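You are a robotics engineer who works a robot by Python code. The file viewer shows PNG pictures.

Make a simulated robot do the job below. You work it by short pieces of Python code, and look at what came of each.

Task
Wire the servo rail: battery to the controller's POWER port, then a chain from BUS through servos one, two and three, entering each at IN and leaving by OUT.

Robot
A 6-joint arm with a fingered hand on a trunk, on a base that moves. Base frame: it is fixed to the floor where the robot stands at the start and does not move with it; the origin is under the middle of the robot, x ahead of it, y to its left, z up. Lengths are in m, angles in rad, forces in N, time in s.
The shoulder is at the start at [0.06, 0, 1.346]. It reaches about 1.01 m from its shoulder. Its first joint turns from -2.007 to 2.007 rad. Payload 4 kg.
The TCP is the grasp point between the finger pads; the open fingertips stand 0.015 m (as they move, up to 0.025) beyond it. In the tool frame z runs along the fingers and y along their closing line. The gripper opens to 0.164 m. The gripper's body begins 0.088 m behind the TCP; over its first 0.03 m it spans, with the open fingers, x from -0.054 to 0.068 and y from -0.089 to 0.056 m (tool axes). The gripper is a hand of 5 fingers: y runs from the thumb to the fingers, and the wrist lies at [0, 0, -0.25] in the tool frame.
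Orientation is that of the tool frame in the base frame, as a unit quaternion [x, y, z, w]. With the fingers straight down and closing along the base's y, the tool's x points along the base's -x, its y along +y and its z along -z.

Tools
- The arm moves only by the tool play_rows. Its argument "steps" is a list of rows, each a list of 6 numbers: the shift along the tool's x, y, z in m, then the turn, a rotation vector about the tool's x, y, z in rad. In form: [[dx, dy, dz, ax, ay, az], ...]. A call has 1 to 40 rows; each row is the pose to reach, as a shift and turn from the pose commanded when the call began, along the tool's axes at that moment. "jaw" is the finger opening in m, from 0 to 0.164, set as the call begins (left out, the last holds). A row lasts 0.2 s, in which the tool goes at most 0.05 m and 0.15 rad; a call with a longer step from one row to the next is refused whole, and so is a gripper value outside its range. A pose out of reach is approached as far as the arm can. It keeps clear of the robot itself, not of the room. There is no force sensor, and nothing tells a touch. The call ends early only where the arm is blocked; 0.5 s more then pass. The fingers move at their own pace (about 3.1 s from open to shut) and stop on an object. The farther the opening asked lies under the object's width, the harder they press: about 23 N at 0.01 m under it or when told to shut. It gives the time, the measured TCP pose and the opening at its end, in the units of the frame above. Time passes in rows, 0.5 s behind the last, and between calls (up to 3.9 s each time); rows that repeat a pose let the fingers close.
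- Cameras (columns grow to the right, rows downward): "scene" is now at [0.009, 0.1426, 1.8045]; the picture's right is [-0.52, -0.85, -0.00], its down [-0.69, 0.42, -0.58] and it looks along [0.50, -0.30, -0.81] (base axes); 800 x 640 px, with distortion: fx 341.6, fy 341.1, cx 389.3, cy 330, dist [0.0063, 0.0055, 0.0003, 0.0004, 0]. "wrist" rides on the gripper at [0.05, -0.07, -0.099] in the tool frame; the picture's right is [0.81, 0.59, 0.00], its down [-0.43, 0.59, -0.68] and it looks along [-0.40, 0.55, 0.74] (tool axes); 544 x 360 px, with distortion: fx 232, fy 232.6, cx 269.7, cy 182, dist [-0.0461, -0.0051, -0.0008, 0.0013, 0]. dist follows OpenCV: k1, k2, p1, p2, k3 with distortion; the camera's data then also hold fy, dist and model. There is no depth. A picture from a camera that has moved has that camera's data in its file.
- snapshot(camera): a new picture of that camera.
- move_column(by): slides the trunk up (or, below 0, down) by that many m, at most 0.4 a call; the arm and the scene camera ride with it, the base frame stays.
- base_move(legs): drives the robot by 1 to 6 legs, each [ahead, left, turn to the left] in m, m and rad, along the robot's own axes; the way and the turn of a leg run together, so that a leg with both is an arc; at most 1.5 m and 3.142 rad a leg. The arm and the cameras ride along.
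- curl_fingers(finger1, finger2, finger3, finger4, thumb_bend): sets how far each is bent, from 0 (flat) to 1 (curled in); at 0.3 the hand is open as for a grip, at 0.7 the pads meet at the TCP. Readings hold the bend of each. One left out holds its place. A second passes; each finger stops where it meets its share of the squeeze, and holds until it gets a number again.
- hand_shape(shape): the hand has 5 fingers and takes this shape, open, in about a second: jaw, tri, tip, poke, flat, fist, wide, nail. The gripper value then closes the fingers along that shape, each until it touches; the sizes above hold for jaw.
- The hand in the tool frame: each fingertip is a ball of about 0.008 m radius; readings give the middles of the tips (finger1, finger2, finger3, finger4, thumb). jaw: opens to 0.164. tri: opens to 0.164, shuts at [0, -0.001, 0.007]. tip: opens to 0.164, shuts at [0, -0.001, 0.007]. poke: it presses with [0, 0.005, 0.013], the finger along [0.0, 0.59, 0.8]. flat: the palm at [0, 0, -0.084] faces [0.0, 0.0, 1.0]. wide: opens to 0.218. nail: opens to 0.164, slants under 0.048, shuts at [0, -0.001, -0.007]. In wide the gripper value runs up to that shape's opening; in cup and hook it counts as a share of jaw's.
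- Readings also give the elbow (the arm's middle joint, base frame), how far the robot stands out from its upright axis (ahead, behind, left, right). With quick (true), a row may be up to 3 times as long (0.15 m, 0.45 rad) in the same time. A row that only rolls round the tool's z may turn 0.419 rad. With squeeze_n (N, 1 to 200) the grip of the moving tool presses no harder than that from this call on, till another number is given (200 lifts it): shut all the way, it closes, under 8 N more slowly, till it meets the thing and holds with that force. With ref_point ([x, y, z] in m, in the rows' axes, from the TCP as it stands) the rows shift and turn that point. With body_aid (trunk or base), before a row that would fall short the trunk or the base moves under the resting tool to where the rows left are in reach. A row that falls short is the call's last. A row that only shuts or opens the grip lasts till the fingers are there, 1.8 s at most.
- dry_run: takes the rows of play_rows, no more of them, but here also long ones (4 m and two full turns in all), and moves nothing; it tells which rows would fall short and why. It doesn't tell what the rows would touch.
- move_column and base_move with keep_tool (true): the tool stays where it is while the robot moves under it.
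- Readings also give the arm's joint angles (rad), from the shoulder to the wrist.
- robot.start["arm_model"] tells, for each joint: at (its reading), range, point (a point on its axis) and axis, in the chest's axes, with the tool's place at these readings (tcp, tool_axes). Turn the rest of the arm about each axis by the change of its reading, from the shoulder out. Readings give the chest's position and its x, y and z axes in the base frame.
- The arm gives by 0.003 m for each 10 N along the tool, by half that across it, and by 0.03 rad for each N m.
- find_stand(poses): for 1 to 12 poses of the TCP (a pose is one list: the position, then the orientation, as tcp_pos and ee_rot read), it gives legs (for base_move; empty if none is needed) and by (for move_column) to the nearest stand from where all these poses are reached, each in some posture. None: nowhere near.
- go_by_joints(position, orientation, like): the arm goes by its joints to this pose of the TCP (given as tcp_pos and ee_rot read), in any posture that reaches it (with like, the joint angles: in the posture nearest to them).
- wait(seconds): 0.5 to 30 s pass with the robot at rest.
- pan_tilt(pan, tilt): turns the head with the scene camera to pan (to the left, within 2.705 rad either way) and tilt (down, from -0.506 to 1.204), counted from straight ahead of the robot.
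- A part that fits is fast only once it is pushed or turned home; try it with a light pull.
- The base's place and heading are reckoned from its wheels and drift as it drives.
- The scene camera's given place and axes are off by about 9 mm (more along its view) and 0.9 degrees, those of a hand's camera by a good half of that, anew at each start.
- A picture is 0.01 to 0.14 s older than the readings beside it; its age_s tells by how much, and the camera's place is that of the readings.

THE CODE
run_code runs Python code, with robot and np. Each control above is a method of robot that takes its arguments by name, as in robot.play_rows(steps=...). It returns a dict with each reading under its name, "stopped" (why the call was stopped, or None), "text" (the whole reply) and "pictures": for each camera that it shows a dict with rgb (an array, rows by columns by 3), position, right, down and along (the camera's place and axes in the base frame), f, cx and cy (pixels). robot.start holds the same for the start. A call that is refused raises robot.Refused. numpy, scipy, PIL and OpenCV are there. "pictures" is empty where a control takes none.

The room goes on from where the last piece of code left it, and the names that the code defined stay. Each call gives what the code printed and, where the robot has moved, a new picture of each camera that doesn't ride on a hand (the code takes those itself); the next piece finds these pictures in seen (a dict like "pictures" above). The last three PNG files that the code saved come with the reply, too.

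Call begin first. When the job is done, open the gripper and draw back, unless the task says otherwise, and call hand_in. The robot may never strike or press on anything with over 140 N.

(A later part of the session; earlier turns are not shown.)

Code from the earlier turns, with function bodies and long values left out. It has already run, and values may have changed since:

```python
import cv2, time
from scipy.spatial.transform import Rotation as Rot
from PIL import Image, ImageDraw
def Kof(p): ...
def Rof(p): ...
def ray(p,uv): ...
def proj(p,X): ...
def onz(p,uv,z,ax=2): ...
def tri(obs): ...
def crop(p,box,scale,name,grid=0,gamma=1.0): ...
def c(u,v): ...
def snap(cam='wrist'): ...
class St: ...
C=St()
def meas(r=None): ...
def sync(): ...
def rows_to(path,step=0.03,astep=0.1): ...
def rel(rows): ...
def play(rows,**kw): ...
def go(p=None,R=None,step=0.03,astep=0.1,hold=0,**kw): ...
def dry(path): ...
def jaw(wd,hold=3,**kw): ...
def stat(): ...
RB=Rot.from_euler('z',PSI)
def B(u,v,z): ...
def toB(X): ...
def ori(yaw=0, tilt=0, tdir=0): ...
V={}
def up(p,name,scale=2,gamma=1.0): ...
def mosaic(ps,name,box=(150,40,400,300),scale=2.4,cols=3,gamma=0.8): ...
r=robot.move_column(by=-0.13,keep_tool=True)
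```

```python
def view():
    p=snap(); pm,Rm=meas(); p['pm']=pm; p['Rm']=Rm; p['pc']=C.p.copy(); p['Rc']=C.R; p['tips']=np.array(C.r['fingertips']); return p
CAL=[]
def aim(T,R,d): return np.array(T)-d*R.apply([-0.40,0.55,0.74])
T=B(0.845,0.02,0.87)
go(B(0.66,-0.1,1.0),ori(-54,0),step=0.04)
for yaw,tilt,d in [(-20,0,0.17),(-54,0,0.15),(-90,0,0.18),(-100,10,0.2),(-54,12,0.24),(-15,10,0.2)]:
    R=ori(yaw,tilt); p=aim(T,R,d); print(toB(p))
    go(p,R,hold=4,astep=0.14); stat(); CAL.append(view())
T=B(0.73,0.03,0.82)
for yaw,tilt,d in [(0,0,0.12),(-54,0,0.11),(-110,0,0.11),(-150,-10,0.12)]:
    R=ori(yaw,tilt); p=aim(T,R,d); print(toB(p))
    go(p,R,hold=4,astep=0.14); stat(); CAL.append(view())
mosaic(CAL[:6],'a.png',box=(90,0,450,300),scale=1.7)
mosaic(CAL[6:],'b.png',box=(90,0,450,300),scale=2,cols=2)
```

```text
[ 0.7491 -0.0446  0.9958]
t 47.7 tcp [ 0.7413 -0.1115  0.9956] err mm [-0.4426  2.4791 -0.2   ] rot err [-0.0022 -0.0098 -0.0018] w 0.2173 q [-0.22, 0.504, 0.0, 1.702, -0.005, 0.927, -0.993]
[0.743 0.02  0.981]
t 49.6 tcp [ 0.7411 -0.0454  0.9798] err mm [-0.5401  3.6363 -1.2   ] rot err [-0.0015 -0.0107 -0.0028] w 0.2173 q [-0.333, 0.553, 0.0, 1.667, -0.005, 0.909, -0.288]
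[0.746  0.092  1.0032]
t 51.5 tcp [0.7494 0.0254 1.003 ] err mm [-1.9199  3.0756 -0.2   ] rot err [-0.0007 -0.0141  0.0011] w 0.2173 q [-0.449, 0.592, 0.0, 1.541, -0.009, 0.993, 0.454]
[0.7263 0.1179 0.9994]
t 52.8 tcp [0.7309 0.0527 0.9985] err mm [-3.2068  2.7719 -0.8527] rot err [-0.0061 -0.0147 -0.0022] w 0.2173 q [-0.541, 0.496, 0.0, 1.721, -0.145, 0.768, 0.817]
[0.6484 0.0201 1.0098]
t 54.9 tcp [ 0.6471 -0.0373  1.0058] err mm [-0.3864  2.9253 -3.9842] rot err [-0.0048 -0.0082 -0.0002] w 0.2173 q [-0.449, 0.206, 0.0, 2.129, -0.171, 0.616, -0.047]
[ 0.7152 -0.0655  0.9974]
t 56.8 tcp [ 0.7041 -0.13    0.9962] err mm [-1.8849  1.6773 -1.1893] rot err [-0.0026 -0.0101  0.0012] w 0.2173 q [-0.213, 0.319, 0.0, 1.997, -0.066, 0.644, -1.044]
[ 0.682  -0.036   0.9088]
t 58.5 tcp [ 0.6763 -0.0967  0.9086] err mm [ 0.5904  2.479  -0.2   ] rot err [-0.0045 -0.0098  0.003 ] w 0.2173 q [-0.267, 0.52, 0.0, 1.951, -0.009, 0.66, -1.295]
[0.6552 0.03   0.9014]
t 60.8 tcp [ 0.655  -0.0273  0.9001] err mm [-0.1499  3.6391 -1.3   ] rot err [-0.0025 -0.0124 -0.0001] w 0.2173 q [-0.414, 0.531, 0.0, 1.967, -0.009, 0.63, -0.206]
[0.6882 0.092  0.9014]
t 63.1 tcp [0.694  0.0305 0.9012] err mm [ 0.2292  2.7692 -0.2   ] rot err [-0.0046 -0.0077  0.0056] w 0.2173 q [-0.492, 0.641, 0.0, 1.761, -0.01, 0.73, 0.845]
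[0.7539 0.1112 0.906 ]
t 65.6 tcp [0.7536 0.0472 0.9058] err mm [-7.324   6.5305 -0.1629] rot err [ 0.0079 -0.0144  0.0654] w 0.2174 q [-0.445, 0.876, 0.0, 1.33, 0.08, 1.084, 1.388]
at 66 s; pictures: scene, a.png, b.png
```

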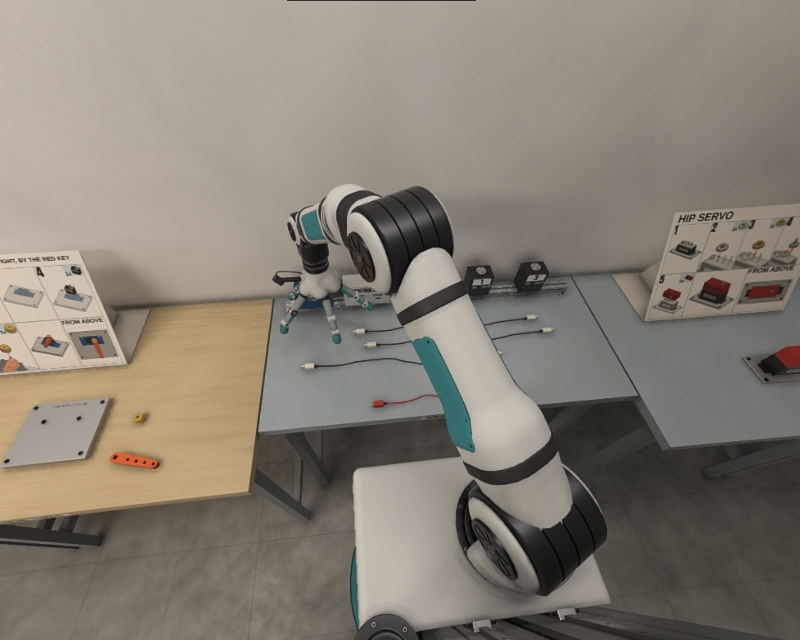

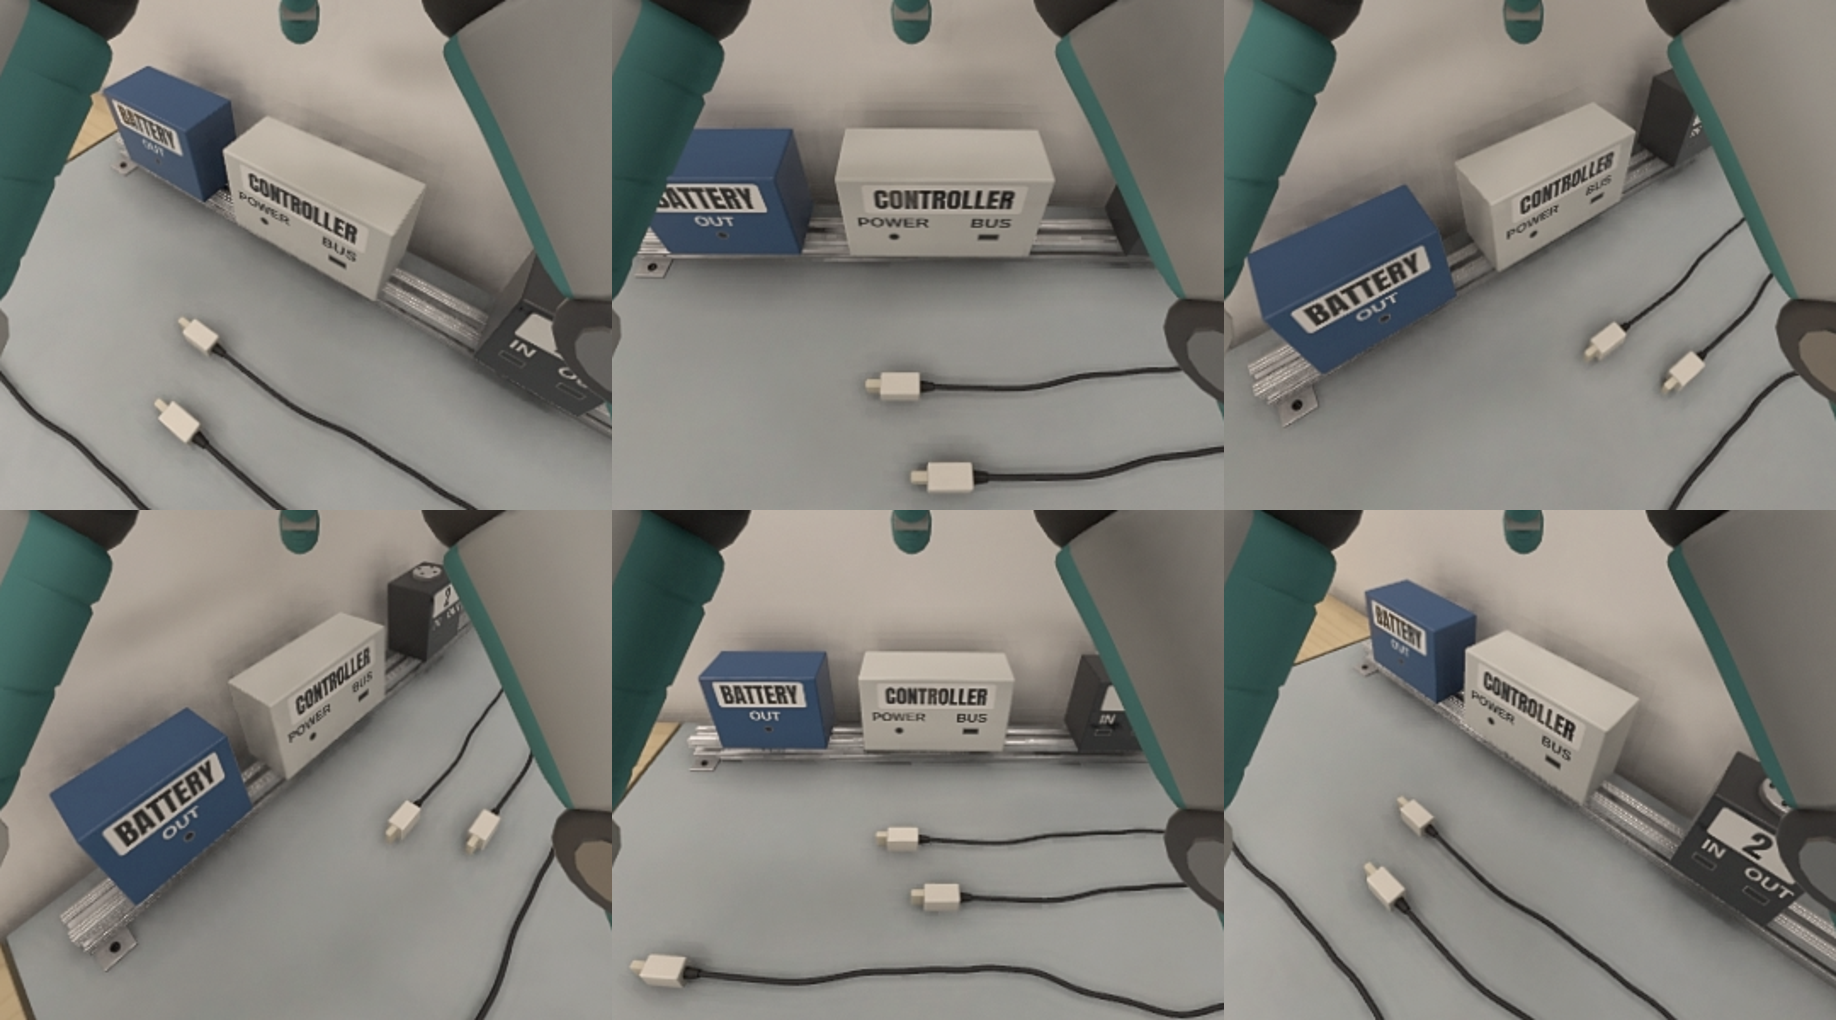

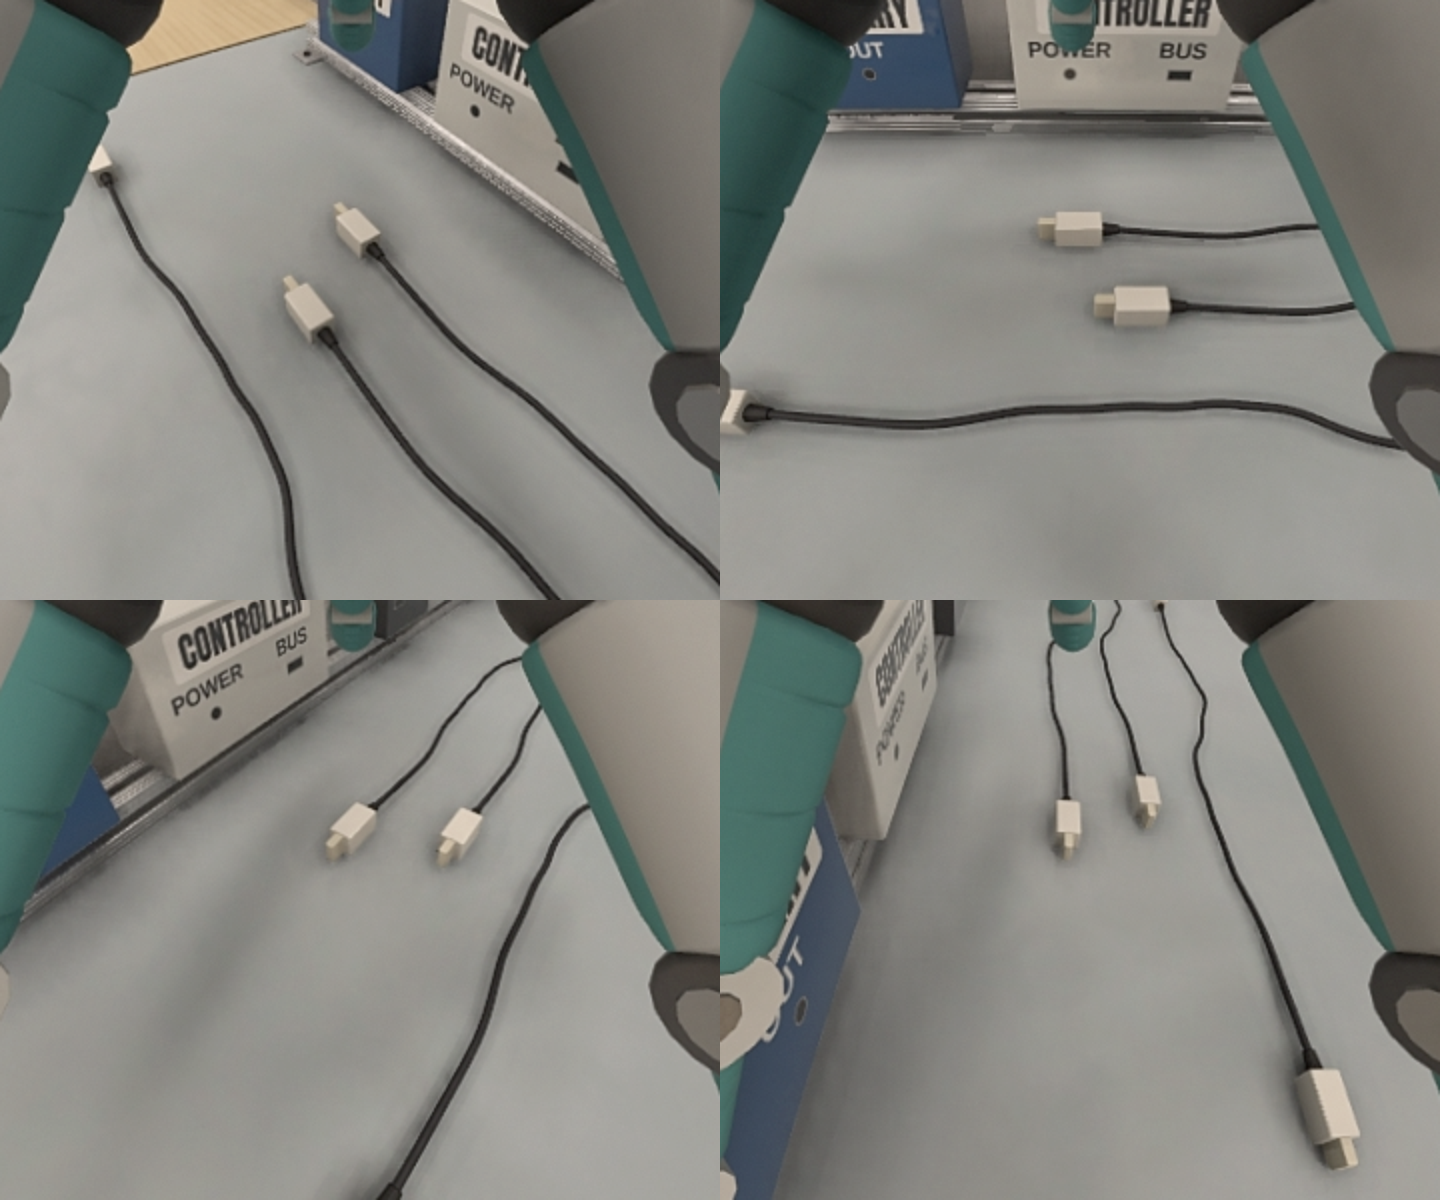

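```python
go(C.p+B(-0.05,0,0.01),hold=1); stat()
go(C.p+B(0,0,0.07)); 
R=ori(-54,0); T=B(0.845,0.02,0.87); go(aim(T,R,0.15),R,hold=4,astep=0.14); stat()
p=view(); CAL[9]=p
mosaic([CAL[1],p],'a.png',box=(90,0,450,300),scale=2,cols=2)
```

```text
t 66.7 tcp [0.7129 0.0513 0.9159] err mm [ 1.7599  5.9872 -0.0629] rot err [ 0.0023 -0.0133  0.0513] w 0.2174 q [-0.476, 0.759, 0.0, 1.51, 0.086, 1.018, 1.428]
t 71.2 tcp [ 0.7413 -0.0457  0.9808] err mm [-0.3401  3.3363 -0.2   ] rot err [ 0.0013 -0.0099 -0.0028] w 0.2174 q [-0.335, 0.552, 0.0, 1.667, 0.0, 0.911, -0.29]
at 71 s; pictures: scene, a.png
```

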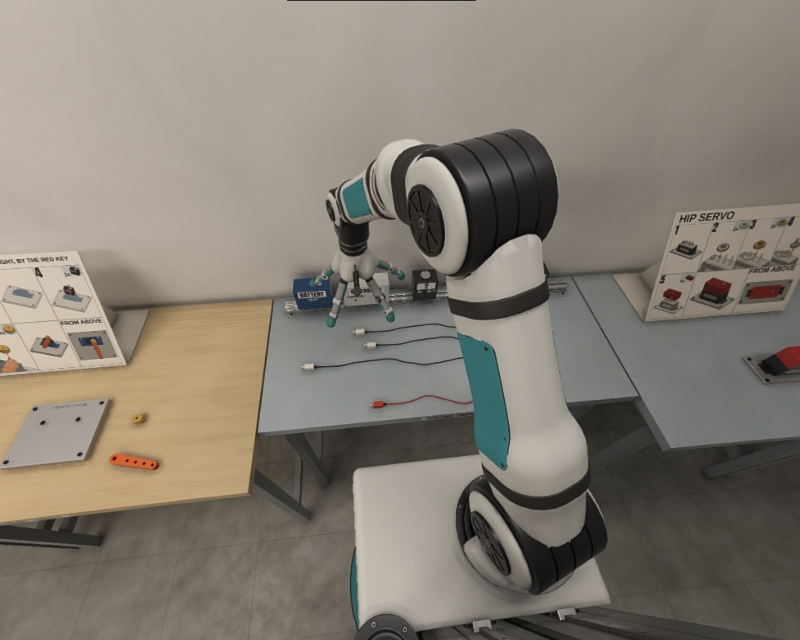

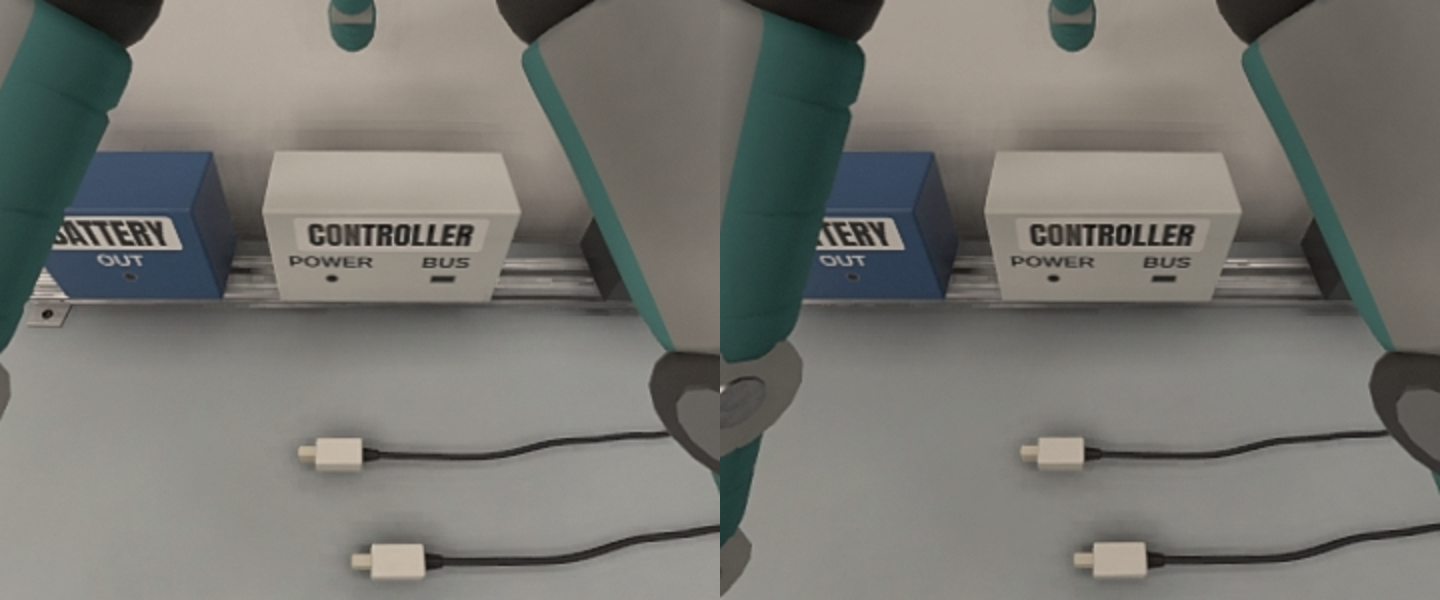

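```python
print(C.r['bend'],C.r['fingertips'])
def m2p(x,y,idx,box=(90,0,450,300),scale=1.7,cols=3):
    W=int((box[2]-box[0])*scale); H=int((box[3]-box[1])*scale)
    x-= (idx%cols)*W; y-=(idx//cols)*H
    return (box[0]+(W-x)/scale-.5, box[1]+(H-y)/scale-.5)
def blob(p,uv,rad=5,it=3,ch=None):
    g=p['rgb'].astype(float).mean(2) if ch is None else p['rgb'][...,ch].astype(float)
    u,v=uv
    for _ in range(it):
        yy,xx=np.mgrid[0:g.shape[0],0:g.shape[1]]
        m=(xx-u)**2+(yy-v)**2<=rad*rad
        lo=g[m].min(); hi=np.percentile(g[m],75)
        wgt=np.clip((hi-g)/(hi-lo)-0.25,0,0.6)*m
        u,v=(wgt*xx).sum()/wgt.sum(),(wgt*yy).sum()/wgt.sum()
    return (u,v)
man={'pow':[(264,221),(894,236),(1533,234),(313,736),(899,730),(1491,720)],
     'bus':[(337,262),(988,237),(1597,198),(363,695),(971,731),(1552,761)],
     'bat':[(157,161),(723,235),(1384,318),(189,836),(768,729),(1400,661)],
     'scr':[(122,165),(652,267),(1297,405),(114,946),(704,763),(1365,667)]}
OBS={k:[] for k in man}
for k,l in man.items():
    for i,xy in enumerate(l):
        uv=m2p(*xy,i); uv2=blob(CAL[i],uv,rad={'pow':4,'bus':7,'bat':3,'scr':4}[k],ch=2 if k=='bat' else None)
        if k=='bat': uv2=uv if np.hypot(*np.subtract(uv,uv2))>1 else uv2
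        OBS[k].append((CAL[i],uv2))
for k,i,xy in [('pow',6,(475,111)),('pow',7,(1070,73)),('pow',8,(216,713)),('bus',7,(1179,74)),('bus',8,(295,664)),('bat',7,(869,74)),('scr',6,(307,53))]:
    uv=m2p(*xy,i-6,scale=2,cols=2); OBS[k].append((CAL[i],blob(CAL[i],uv,rad={'pow':5,'bus':9,'bat':3,'scr':3}[k])))
for k in OBS:
    X,res=tri(OBS[k]); print(k,toB(X),res)
```

```text
[0.03, 0.08, 0.0, 0.09, 0.0] [[0.1109, -0.0351, -0.0072], [0.0669, 0.0932, -0.0068], [-0.0697, 0.0949, -0.0113], [-0.1103, -0.0351, -0.0096], [-0.0007, -0.1165, -0.013]]
pow [0.8164 0.0372 0.8701] [array([-0.6,  0.2]), array([ 0.7, -0.5]), array([-0.6, -1.3]), array([-1.8, -2.2]), array([ 0.2, -0.7]), array([-1. ,  0.5]), array([-2.6,  2.4]), array([0.2, 1. ]), array([0.8, 0.2])]
bus [ 0.8182 -0.026   0.8719] [array([-1.1,  1. ]), array([0.3, 1. ]), array([-1.1, -1.7]), array([-1.8, -3. ]), array([-0. , -0.6]), array([-1.7,  1.5]), array([-0. ,  2.9]), array([ 0.5, -0.1])]
bat [0.8174 0.1526 0.8712] [array([-0.6,  0.5]), array([0.9, 0. ]), array([ 0. , -1.2]), array([-1.6, -2.2]), array([-0.3, -0.3]), array([-1.2,  0.5]), array([0.2, 1.6])]
scr [0.8204 0.2256 0.827 ] [array([-0.1,  0.2]), array([ 1.1, -0.3]), array([ 0.1, -1.8]), array([-1.7, -2.5]), array([-0.6, -0.5]), array([-0.9,  0.3]), array([-1.7,  1.8])]
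at 71 s; pictures: none, as the robot has not moved
```

```python
from scipy.optimize import least_squares
def rectify(p,u0,vr,zr,res=0.0005):
    vs=np.arange(vr[0],vr[1],-res); zs=np.arange(zr[0],zr[1],-res)
    Vv,Zz=np.meshgrid(vs,zs); X=RB.apply(np.c_[np.full(Vv.size,u0),Vv.ravel(),Zz.ravel()])
    uv=proj(p,X).reshape(*Vv.shape,2).astype(np.float32)
    return cv2.remap(p['rgb'],uv[...,0],uv[...,1],cv2.INTER_CUBIC)
def match(pref,p,X,hv=0.009,hz=0.007,sr=0.006,res=0.0003):
    u,v,z=X
    a=rectify(pref,u,(v+hv,v-hv),(z+hz,z-hz),res).mean(2).astype(np.float32)
    b=rectify(p,u,(v+hv+sr,v-hv-sr),(z+hz+sr,z-hz-sr),res).mean(2).astype(np.float32)
    cc=cv2.matchTemplate(b,a,cv2.TM_CCOEFF_NORMED); j,i=np.unravel_index(cc.argmax(),cc.shape)
    if not(0<j<cc.shape[0]-1 and 0<i<cc.shape[1]-1): return None,0
    di=.5*(cc[j,i-1]-cc[j,i+1])/(cc[j,i-1]-2*cc[j,i]+cc[j,i+1]); dj=.5*(cc[j-1,i]-cc[j+1,i])/(cc[j-1,i]-2*cc[j,i]+cc[j+1,i])
    return proj(p,B(u,v+sr-(i+di)*res,z+sr-(j+dj)*res)),cc.max()
ALL=CAL+[V['bat'],V['ctl'],V['s2'],V['s1a']]
Image.fromarray(np.vstack([rectify(p,0.817,(0.22,-0.06),(0.93,0.84),0.0004) for p in (CAL[1],CAL[4],V['ctl'],V['bat'])])).save('a.png')
tracks=[]
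feats=[(CAL[1],(0.817,v,z)) for v,z in [(0.037,0.871),(-0.026,0.871),(0.053,0.883),(0.022,0.883),(-0.027,0.883),(0.043,0.901),(-0.035,0.901),(0.005,0.901)]]
feats+=[(V['bat'],(0.817,v,z)) for v,z in [(0.1526,0.873),(0.1526,0.884),(0.184,0.902),(0.121,0.902)]]
for pref,X in feats:
    tr=[]
    for i,p in enumerate(ALL):
        uv0=proj(p,B(*X))
        if not(20<uv0[0]<524 and 10<uv0[1]<310): continue
        uv,sc=match(pref,p,X)
        if sc>0.85: tr.append((i,uv))
    print(X,[i for i,_ in tr]); tracks.append(tr)
tracks.append([(next(i for i,q in enumerate(ALL) if q is p),np.array(uv)) for p,uv in OBS['scr']])
# plug centroids (white blobs)
def wblob(p,uv,rad=22):
    a=p['rgb'].astype(float); yy,xx=np.mgrid[0:360,0:544]; m=(xx-uv[0])**2+(yy-uv[1])**2<=rad*rad
    s=a[...,0]-0.5*(a[...,1]+a[...,2]); wgt=np.clip((s-np.median(s[m])-4)/4,0,1)*m
    return np.array([(wgt*xx).sum(),(wgt*yy).sum()])/wgt.sum()
for uvm in [(898,385),(947,476)]:
    X=onz(CAL[1],m2p(*uvm,1),0.83)
    tr=[(i,wblob(p,proj(p,X),rad=0.024*232/np.linalg.norm(X-p['position']))) for i,p in enumerate(CAL)]
    X,res=tri([(ALL[i],uv) for i,uv in tr]); print(toB(X),res); tracks.append(tr)
```

```text
(0.817, 0.037, 0.871) [0, 1, 2, 3, 4, 5, 6, 7, 8, 9, 11]
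(0.817, -0.026, 0.871) [0, 1, 2, 3, 4, 5, 7, 8, 9, 11, 12, 13]
(0.817, 0.053, 0.883) [0, 1, 2, 3, 4, 5, 6, 7, 8, 9, 10, 11]
(0.817, 0.022, 0.883) [0, 1, 2, 3, 4, 5, 6, 7, 8, 9, 11]
(0.817, -0.027, 0.883) [0, 1, 3, 4, 5, 7, 8, 9, 11, 12, 13]
(0.817, 0.043, 0.901) [0, 1, 2, 3, 4, 5, 6, 8, 9, 11]
(0.817, -0.035, 0.901) [0, 1, 2, 3, 4, 5, 7, 8, 9, 11, 12, 13]
(0.817, 0.005, 0.901) [0, 1, 2, 3, 4, 5, 7, 8, 9, 11]
(0.817, 0.1526, 0.873) [3, 7, 10, 11]
(0.817, 0.1526, 0.884) [1, 2, 3, 4, 7, 9, 10, 11]
(0.817, 0.184, 0.902) [0, 2, 3, 4, 5, 10]
(0.817, 0.121, 0.902) [0, 1, 2, 3, 4, 5, 6, 7, 9, 10, 11]
[0.7341 0.035  0.8297] [array([-0.9, -0.1]), array([ 0.9, -1.1]), array([-0.7, -2. ]), array([-2.1, -2.6]), array([-0.1, -0.2]), array([-1.6,  0.5]), array([-3.3,  2.4]), array([-0.2,  1.7]), array([0.3, 0.3]), array([ 0.4, -1.2])]
[0.6869 0.007  0.8298] [array([-1.2,  0. ]), array([ 1. , -1.6]), array([-1.1, -2.1]), array([-2.4, -2.6]), array([0. , 0.2]), array([-2.1,  0.6]), array([-4. ,  2.6]), array([-0.4,  2. ]), array([-0.3,  0.3]), array([ 0.7, -1.5])]
at 71 s; pictures: a.png
```

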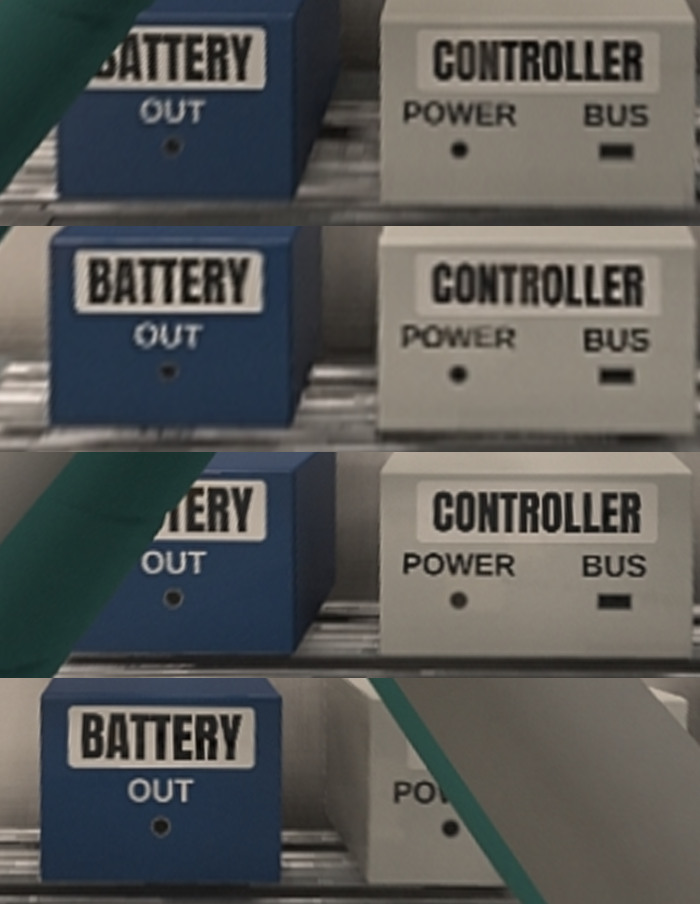

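```python
def corr(p,he,dv=np.zeros(6)):
    q=dict(p); R0=Rof(p); 
    R1=Rot.from_rotvec(dv[3:]).as_matrix()@R0@Rot.from_rotvec(he[3:]).as_matrix()
    q['position']=np.array(p['position'])+R0@he[:3]+dv[:3]
    q['right'],q['down'],q['along']=R1.T; return q
X0=np.array([tri([(ALL[i],uv) for i,uv in tr])[0] for tr in tracks]); nv=len(ALL); nt=len(tracks)
def resid(x):
    he=x[:6]; dv=x[6:6+6*nv].reshape(nv,6); X=x[6+6*nv:].reshape(nt,3)
    cams=[corr(p,he,dv[i]) for i,p in enumerate(ALL)]; out=[]
    for i,cm in enumerate(cams):
        ks=[(k,uv) for k,tr in enumerate(tracks) for j,uv in tr if j==i]
        e=(np.atleast_2d(proj(cm,X[[k for k,_ in ks]]))-np.array([uv for _,uv in ks]))/np.array([[0.25 if k<12 else 0.6] for k,_ in ks])
        out.append(e.ravel())
    out+= [(dv[:,:3]/0.0005).ravel(),(dv[:,3:]/0.002).ravel(),he[:3]/0.004,he[3:]/0.007]
    return np.concatenate(out)
sol=least_squares(resid,np.r_[np.zeros(6+6*nv),X0.ravel()],loss='soft_l1',x_scale=0.001)
HE=sol.x[:6]; cov=np.linalg.inv(sol.jac.T@sol.jac)
print('HE',HE*1e3,'sd',np.sqrt(np.diag(cov))[:6]*1e3,'rms',np.sqrt(np.mean(sol.fun**2)))
print((sol.x[6:6+6*nv].reshape(nv,6)*1e3).round(1))
XS=sol.x[6+6*nv:].reshape(nt,3); print(toB(XS))
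# nominal mount from readings
for p in CAL[:4]:
    print(p['Rm'].inv().apply(p['position']-p['pm']), (p['Rm'].inv().as_matrix()@Rof(p)).T.ravel())
```

```text
HE [-3.123   0.2535 -5.9622  4.6042  0.7538 -2.4582] sd [0.8889 1.4121 1.2672 2.0859 2.8162 2.2058] rms 0.3505022538836984
[[-0.1 -0.3  0.1  0.  -0.2 -0.1]
 [ 0.1  0.5  0.2  2.1 -0.7 -0.6]
 [ 0.1  0.   0.3  0.  -0.9 -0.2]
 [-0.7 -0.2 -0.2  0.1  2.  -1.3]
 [ 0.5  0.1 -0.3 -0.3  0.1  1. ]
 [ 0.2 -0.1  0.1 -0.9 -1.2 -0.3]
 [ 0.  -0.2  0.   0.2 -0.4 -0.4]
 [-0.1  0.1 -0.1  0.1  1.2  0.5]
 [ 0.  -0.5 -0.1 -0.6  0.5 -0.5]
 [ 0.   0.2  0.2  1.2 -0.5 -0.4]
 [ 0.4  0.  -0.2 -0.1  0.2  0.8]
 [-0.8  0.2  0.2 -0.2  0.4  1.3]
 [ 0.1 -0.1  0.1  0.  -0.3 -0.3]
 [-0.1  0.1 -0.2 -0.   0.9  0.6]]
[[ 0.8161  0.0352  0.8701]
 [ 0.8156 -0.0291  0.8708]
 [ 0.8165  0.0517  0.8819]
 [ 0.8163  0.0198  0.8826]
 [ 0.8157 -0.0302  0.8831]
 [ 0.8165  0.0414  0.9006]
 [ 0.8158 -0.0383  0.9012]
 [ 0.8161  0.0024  0.901 ]
 [ 0.8166  0.1495  0.8718]
 [ 0.817   0.1495  0.8828]
 [ 0.8173  0.1819  0.9011]
 [ 0.8169  0.1173  0.9017]
 [ 0.8206  0.2281  0.8235]
 [ 0.732   0.0324  0.8282]
 [ 0.6838  0.0038  0.8286]]
[ 0.05   -0.0694 -0.0994] [ 0.8084  0.5886  0.0014 -0.4336  0.5971 -0.6749 -0.3981  0.545   0.7379]
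[ 0.0483 -0.071  -0.0991] [ 0.8102  0.5862  0.0008 -0.4308  0.5963 -0.6774 -0.3976  0.5485  0.7356]
[ 0.0498 -0.0707 -0.0976] [ 0.8094  0.5873  0.0023 -0.4296  0.5948 -0.6795 -0.4004  0.549   0.7337]
[ 0.0495 -0.0682 -0.099 ] [ 0.8094  0.5873  0.0023 -0.4318  0.5978 -0.6754 -0.398   0.5457  0.7374]
at 71 s; pictures: none, as the robot has not moved
```

```python
MP=np.mean([p['Rm'].inv().apply(p['position']-p['pm']) for p in CAL],0)
MR=Rot.from_matrix([p['Rm'].inv().as_matrix()@Rof(p) for p in CAL]).mean(); print(MP,MR.as_matrix().T)
MP=np.array([0.05,-0.0695,-0.099])
TC=dict(CAL[0]); TC['position']=MP; TC['right'],TC['down'],TC['along']=MR.as_matrix().T
TC=corr(TC,HE); print(TC['position'])
def view():
    p=snap(); pm,Rm=meas(); q=corr(p,HE); q['raw']=p
    q['pm']=pm; q['Rm']=Rm; q['pc']=C.p.copy(); q['Rc']=C.R; q['tips']=np.array(C.r['fingertips'])
    q['Rt']=Rot.from_matrix(Rof(p))*MR.inv(); q['pt']=np.array(p['position'])-q['Rt'].apply(MP); return q
def tcam(p):
    q=dict(TC); q['rgb']=p['rgb']; return q
go(B(0.6,-0.1,1.05),ori(0,0),astep=0.14)
SH={}
for sh,wd in [('tri',0.016),('tip',0.016),('nail',0.016)]:
    C.r=robot.hand_shape(shape=sh); jaw(wd,hold=14); print(sh,C.r['gripper_width'],C.r['fingertips'],C.r['bend']); SH[sh]=view()
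def over(p,scale=2):
    im=crop(p,(0,0,544,360),scale,None,gamma=0.8); d=ImageDraw.Draw(im)
    for t in p['tips']:
        uv=(proj(TC,t)+.5)*scale; rr=0.008*232/np.dot(t-TC['position'],TC['along'])*scale
        d.ellipse([uv[0]-rr,uv[1]-rr,uv[0]+rr,uv[1]+rr],outline=(255,0,0))
    return im
for k,n in zip(SH,'abc'): over(SH[k]).rotate(180).save(n+'.png')
```

```text
[ 0.0497 -0.0704 -0.099 ] [[ 0.809   0.5878  0.0006]
 [-0.4321  0.5954 -0.6774]
 [-0.3985  0.5478  0.7356]]
[ 0.0497 -0.0745 -0.1036]
tri 0.0167 [[0.1109, -0.0351, -0.0072], [0.0103, 0.0128, 0.0076], [-0.0102, 0.0132, 0.0054], [-0.1131, -0.0365, -0.01], [0.0002, -0.0151, 0.0075]] [0.02, 0.66, 0.66, 0.0, 0.66]
tip 0.0167 [[0.1132, -0.0369, -0.0113], [0.0087, 0.0128, 0.0072], [-0.0099, 0.0127, 0.007], [-0.1131, -0.0365, -0.01], [0.0004, -0.0157, 0.0055]] [0.0, 0.66, 0.66, 0.0, 0.66]
nail 0.0159 [[0.1132, -0.0369, -0.0113], [0.0092, 0.0129, -0.0072], [-0.0085, 0.0138, -0.0084], [-0.1131, -0.0365, -0.01], [0.0003, -0.0162, -0.0085]] [0.0, 0.72, 0.72, 0.0, 0.6]
at 93 s; pictures: scene, a.png, b.png, c.png
```

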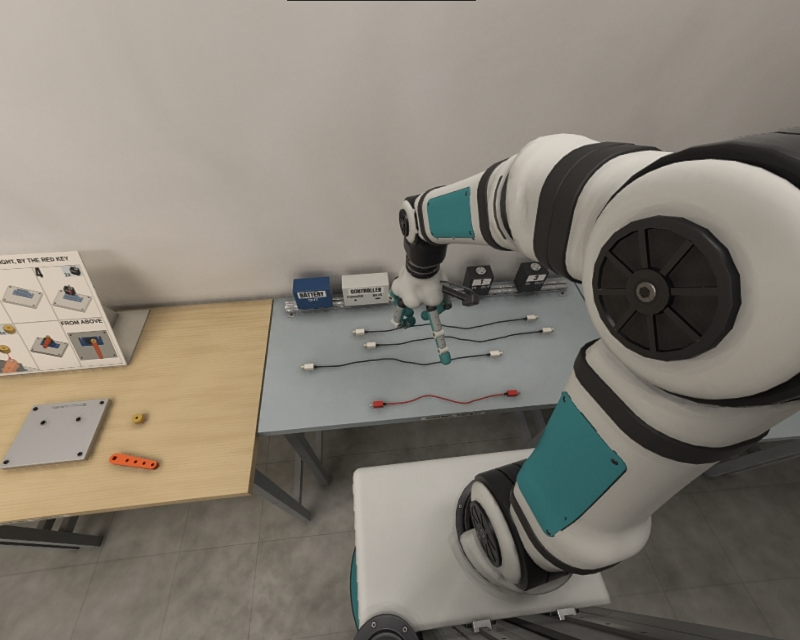

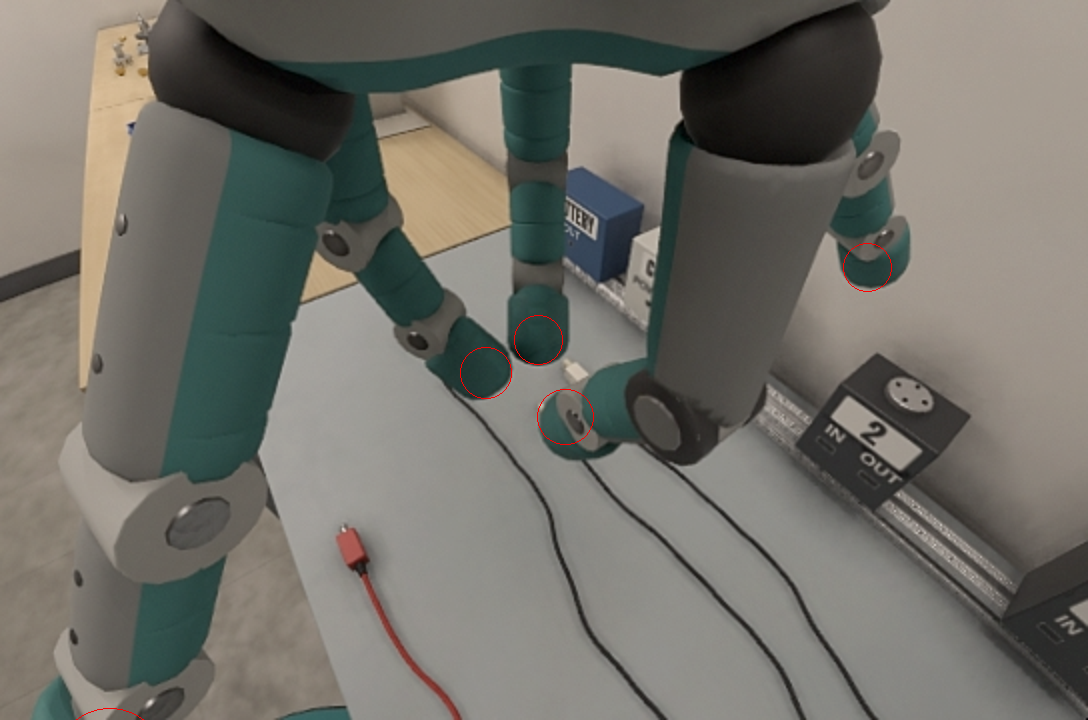

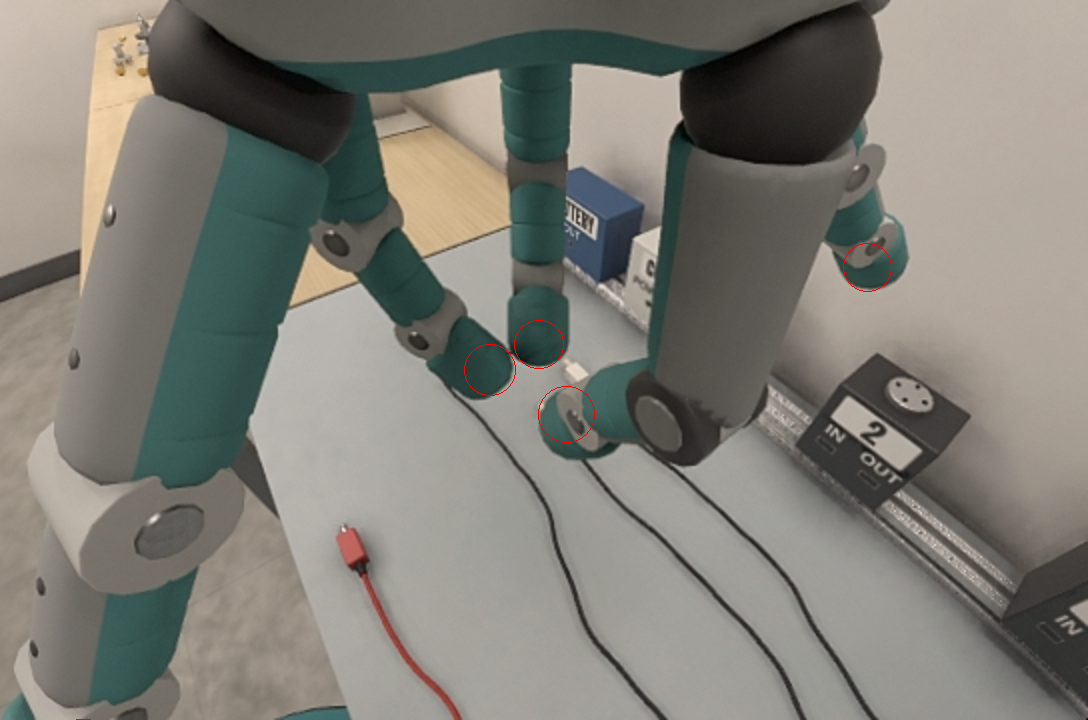

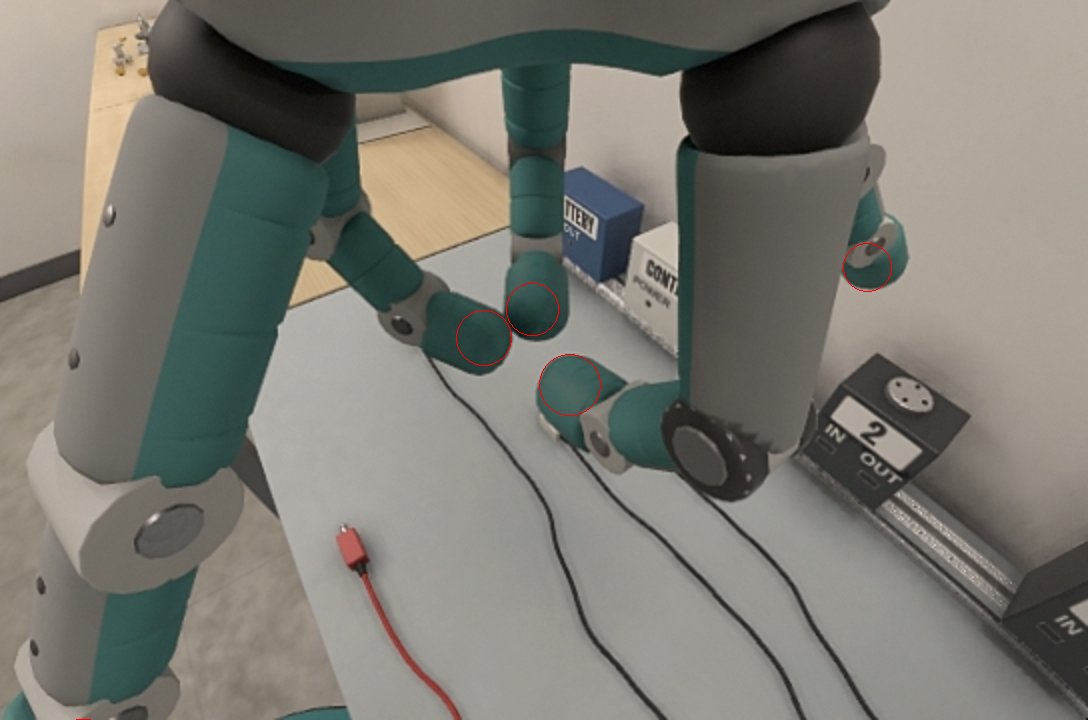

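```python
C.r=robot.hand_shape(shape='wide'); 
FK={}
for b in (0.0,0.3,0.5,0.6,0.66,0.7,0.8,0.9,1.0):
    C.r=robot.curl_fingers(finger2=b,finger1=0,finger3=0,finger4=0,thumb_bend=0)
    for _ in range(2):
        if abs(C.r['bend'][1]-b)>0.015: C.r=robot.wait(seconds=1.0)
    t=np.array(C.r['fingertips'][1]); print(b,C.r['bend'],t,'r',t[:2]@[np.cos(np.radians(54)),np.sin(np.radians(54))],C.r['time_s']); FK[b]=view()
def planeview(p,ang,off,rr=(-0.05,0.11),zr=(-0.11,0.03),res=0.0003):
    e=np.array([np.cos(np.radians(ang)),np.sin(np.radians(ang)),0]); n=np.array([e[1],-e[0],0])
    if n@TC['position']<0: n=-n
    rs=np.arange(rr[0],rr[1],res); zs=np.arange(zr[0],zr[1],res); Rr,Zz=np.meshgrid(rs,zs)
    X=Rr.reshape(-1,1)*e+n*off+Zz.reshape(-1,1)*np.array([0,0,1.])
    uv=proj(TC,X).reshape(*Rr.shape,2).astype(np.float32)
    im=Image.fromarray((255*(cv2.remap(p['rgb'],uv[...,0],uv[...,1],cv2.INTER_CUBIC)/255.)**0.7).astype(np.uint8)); d=ImageDraw.Draw(im)
    for r_ in np.arange(-0.04,0.11,0.02):
        for z_ in np.arange(-0.10,0.03,0.02):
            x=(r_-rr[0])/res; y=(z_-zr[0])/res; d.ellipse([x-1.5,y-1.5,x+1.5,y+1.5],fill=(255,0,0) if abs(r_)<1e-6 or abs(z_)<1e-6 else (255,255,0))
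    return np.array(im)
ims=[planeview(FK[b],54,0.009) for b in FK]
Image.fromarray(np.vstack([np.hstack(ims[i:i+3]) for i in (0,3,6)])).save('a.png')
```

```text
0.0 [0.01, 0.04, 0.04, 0.0, 0.0] [ 0.0689  0.0958 -0.0103] r 0.11800223194407136 97.1
0.3 [0.01, 0.29, 0.04, 0.0, 0.0] [0.0531 0.073  0.0065] r 0.09026963748610148 99.0
0.5 [0.01, 0.5, 0.04, 0.0, 0.07] [0.0286 0.0405 0.0073] r 0.049575846487750104 102.3
0.6 [0.01, 0.59, 0.04, 0.0, 0.07] [0.0188 0.0242 0.0071] r 0.030628574006972224 103.2
0.66 [0.01, 0.65, 0.04, 0.0, 0.07] [0.0101 0.0137 0.0075] r 0.01702016387109076 104.1
0.7 [0.01, 0.7, 0.04, 0.0, 0.07] [0.0046 0.0064 0.007 ] r 0.00788152092454504 105.0
0.8 [0.01, 0.79, 0.04, 0.0, 0.07] [-0.0046 -0.0059 -0.006 ] r -0.007477012427357566 106.3
0.9 [0.01, 0.89, 0.04, 0.0, 0.07] [-0.0095 -0.0144 -0.0256] r -0.017233804615777736 107.6
1.0 [0.01, 0.99, 0.04, 0.0, 0.07] [-0.0122 -0.0174 -0.0448] r -0.021247875780092258 108.8
at 109 s; pictures: scene, a.png
```

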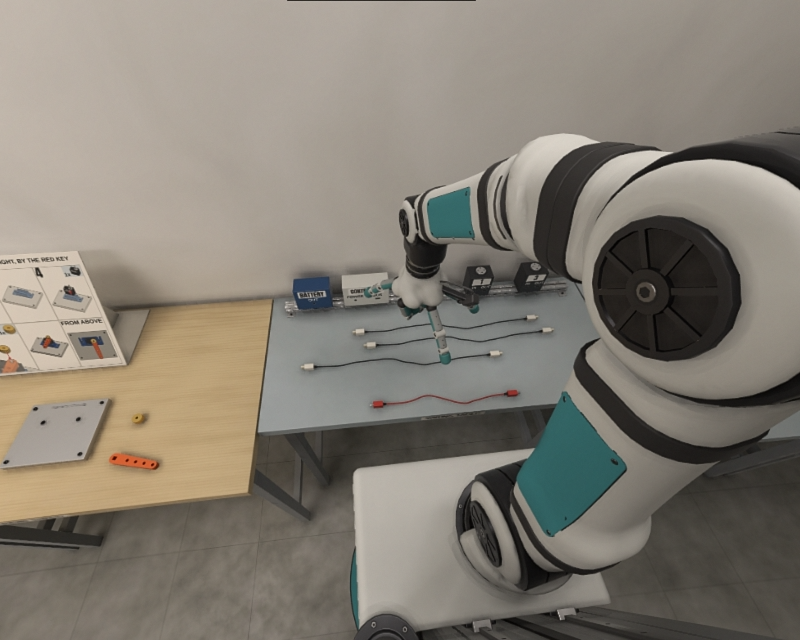

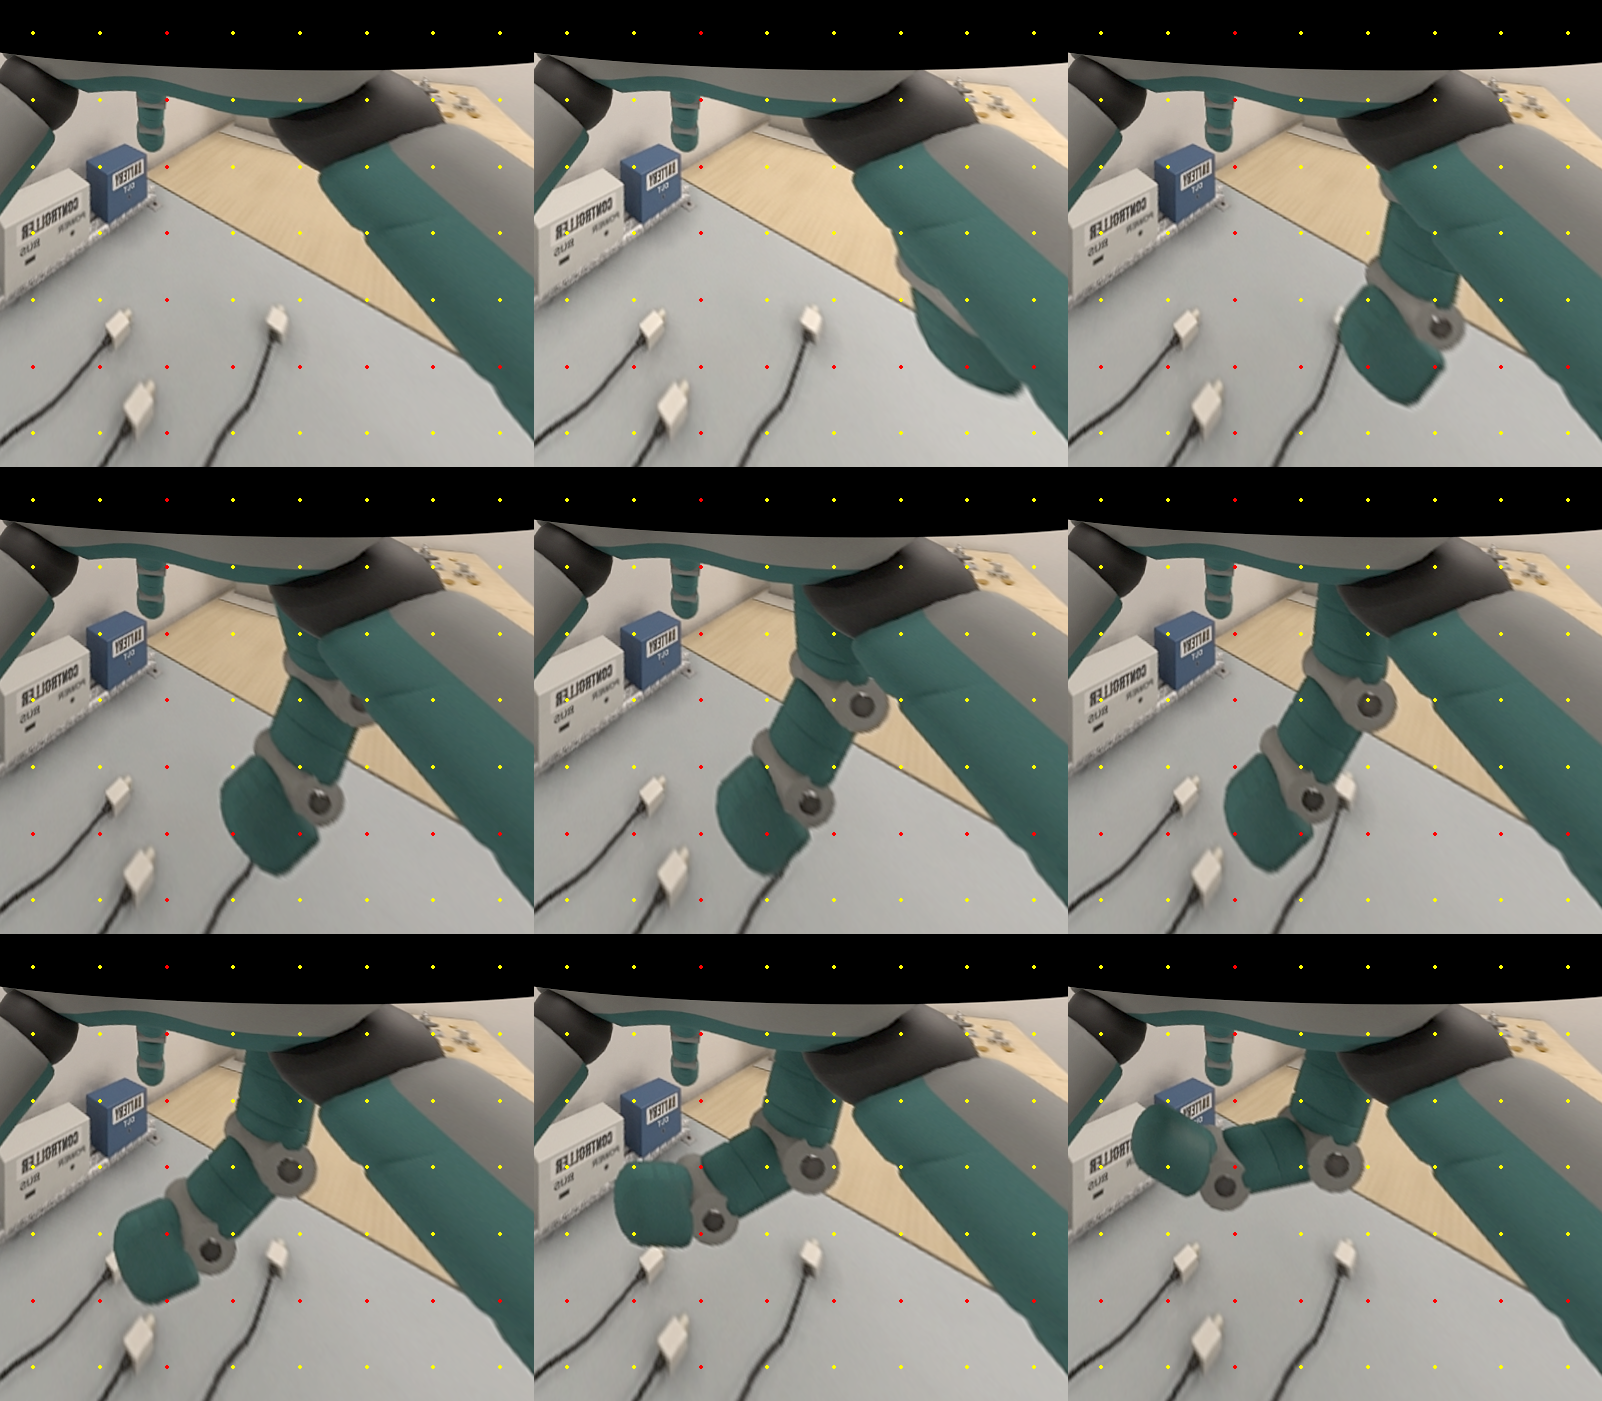

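```python
C.r=robot.curl_fingers(finger2=0,finger1=0,finger3=0,finger4=0,thumb_bend=0); C.r=robot.wait(seconds=2.0); print(C.r['bend'])
PV={}
T=toB(onz(corr(CAL[4],HE),m2p(662,968,4),0.828)); print('cL',T); T=B(*T)
go(B(0.6,0.1,0.98),ori(-30,0),astep=0.14)
for nm,yaw,tilt,d in [('a',-54,0,0.04),('b',-144,0,0.04),('c',-100,0,0.04),('d',20,0,0.04)]:
    R=ori(yaw,tilt); p=aim(T,R,d); print(toB(p))
    go(p+[0,0,0.02],R,astep=0.14); go(p,hold=3); stat(); PV[nm]=view()
go(C.p+[0,0,0.05])
mosaic(list(PV.values()),'a.png',box=(220,140,320,220),scale=8,cols=2,gamma=1.3)
```

```text
[0.01, 0.34, 0.04, 0.0, 0.08]
cL [0.6337 0.1723 0.828 ]
[0.6065 0.1723 0.8576]
t 116.9 tcp [0.62   0.116  0.8558] err mm [ 0.1571  0.7408 -1.8   ] rot err [-0.0025 -0.0124 -0.0001] w 0.1241 q [-0.7, 0.686, 0.0, 1.834, -0.016, 0.611, 0.087]
[0.6337 0.1995 0.8576]
t 120.6 tcp [0.6492 0.142  0.8561] err mm [-0.2662  2.1958 -1.5   ] rot err [-0.0061 -0.0079  0.0051] w 0.1241 q [-0.707, 0.766, 0.0, 1.682, -0.012, 0.688, 1.656]
[0.6148 0.1919 0.8576]
t 123.2 tcp [0.6304 0.1364 0.8558] err mm [ 0.4607  2.4334 -1.8   ] rot err [-0.0023 -0.0068 -0.0019] w 0.1241 q [-0.717, 0.724, 0.0, 1.761, -0.009, 0.648, 0.901]
[0.6262 0.1462 0.8576]
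t 127.6 tcp [0.6378 0.0899 0.8551] err mm [ 0.7792  2.5151 -2.5   ] rot err [-0.0032 -0.0065 -0.0014] w 0.1241 q [-0.639, 0.688, 0.0, 1.833, -0.009, 0.614, -1.271]
at 128 s; pictures: scene, a.png
```

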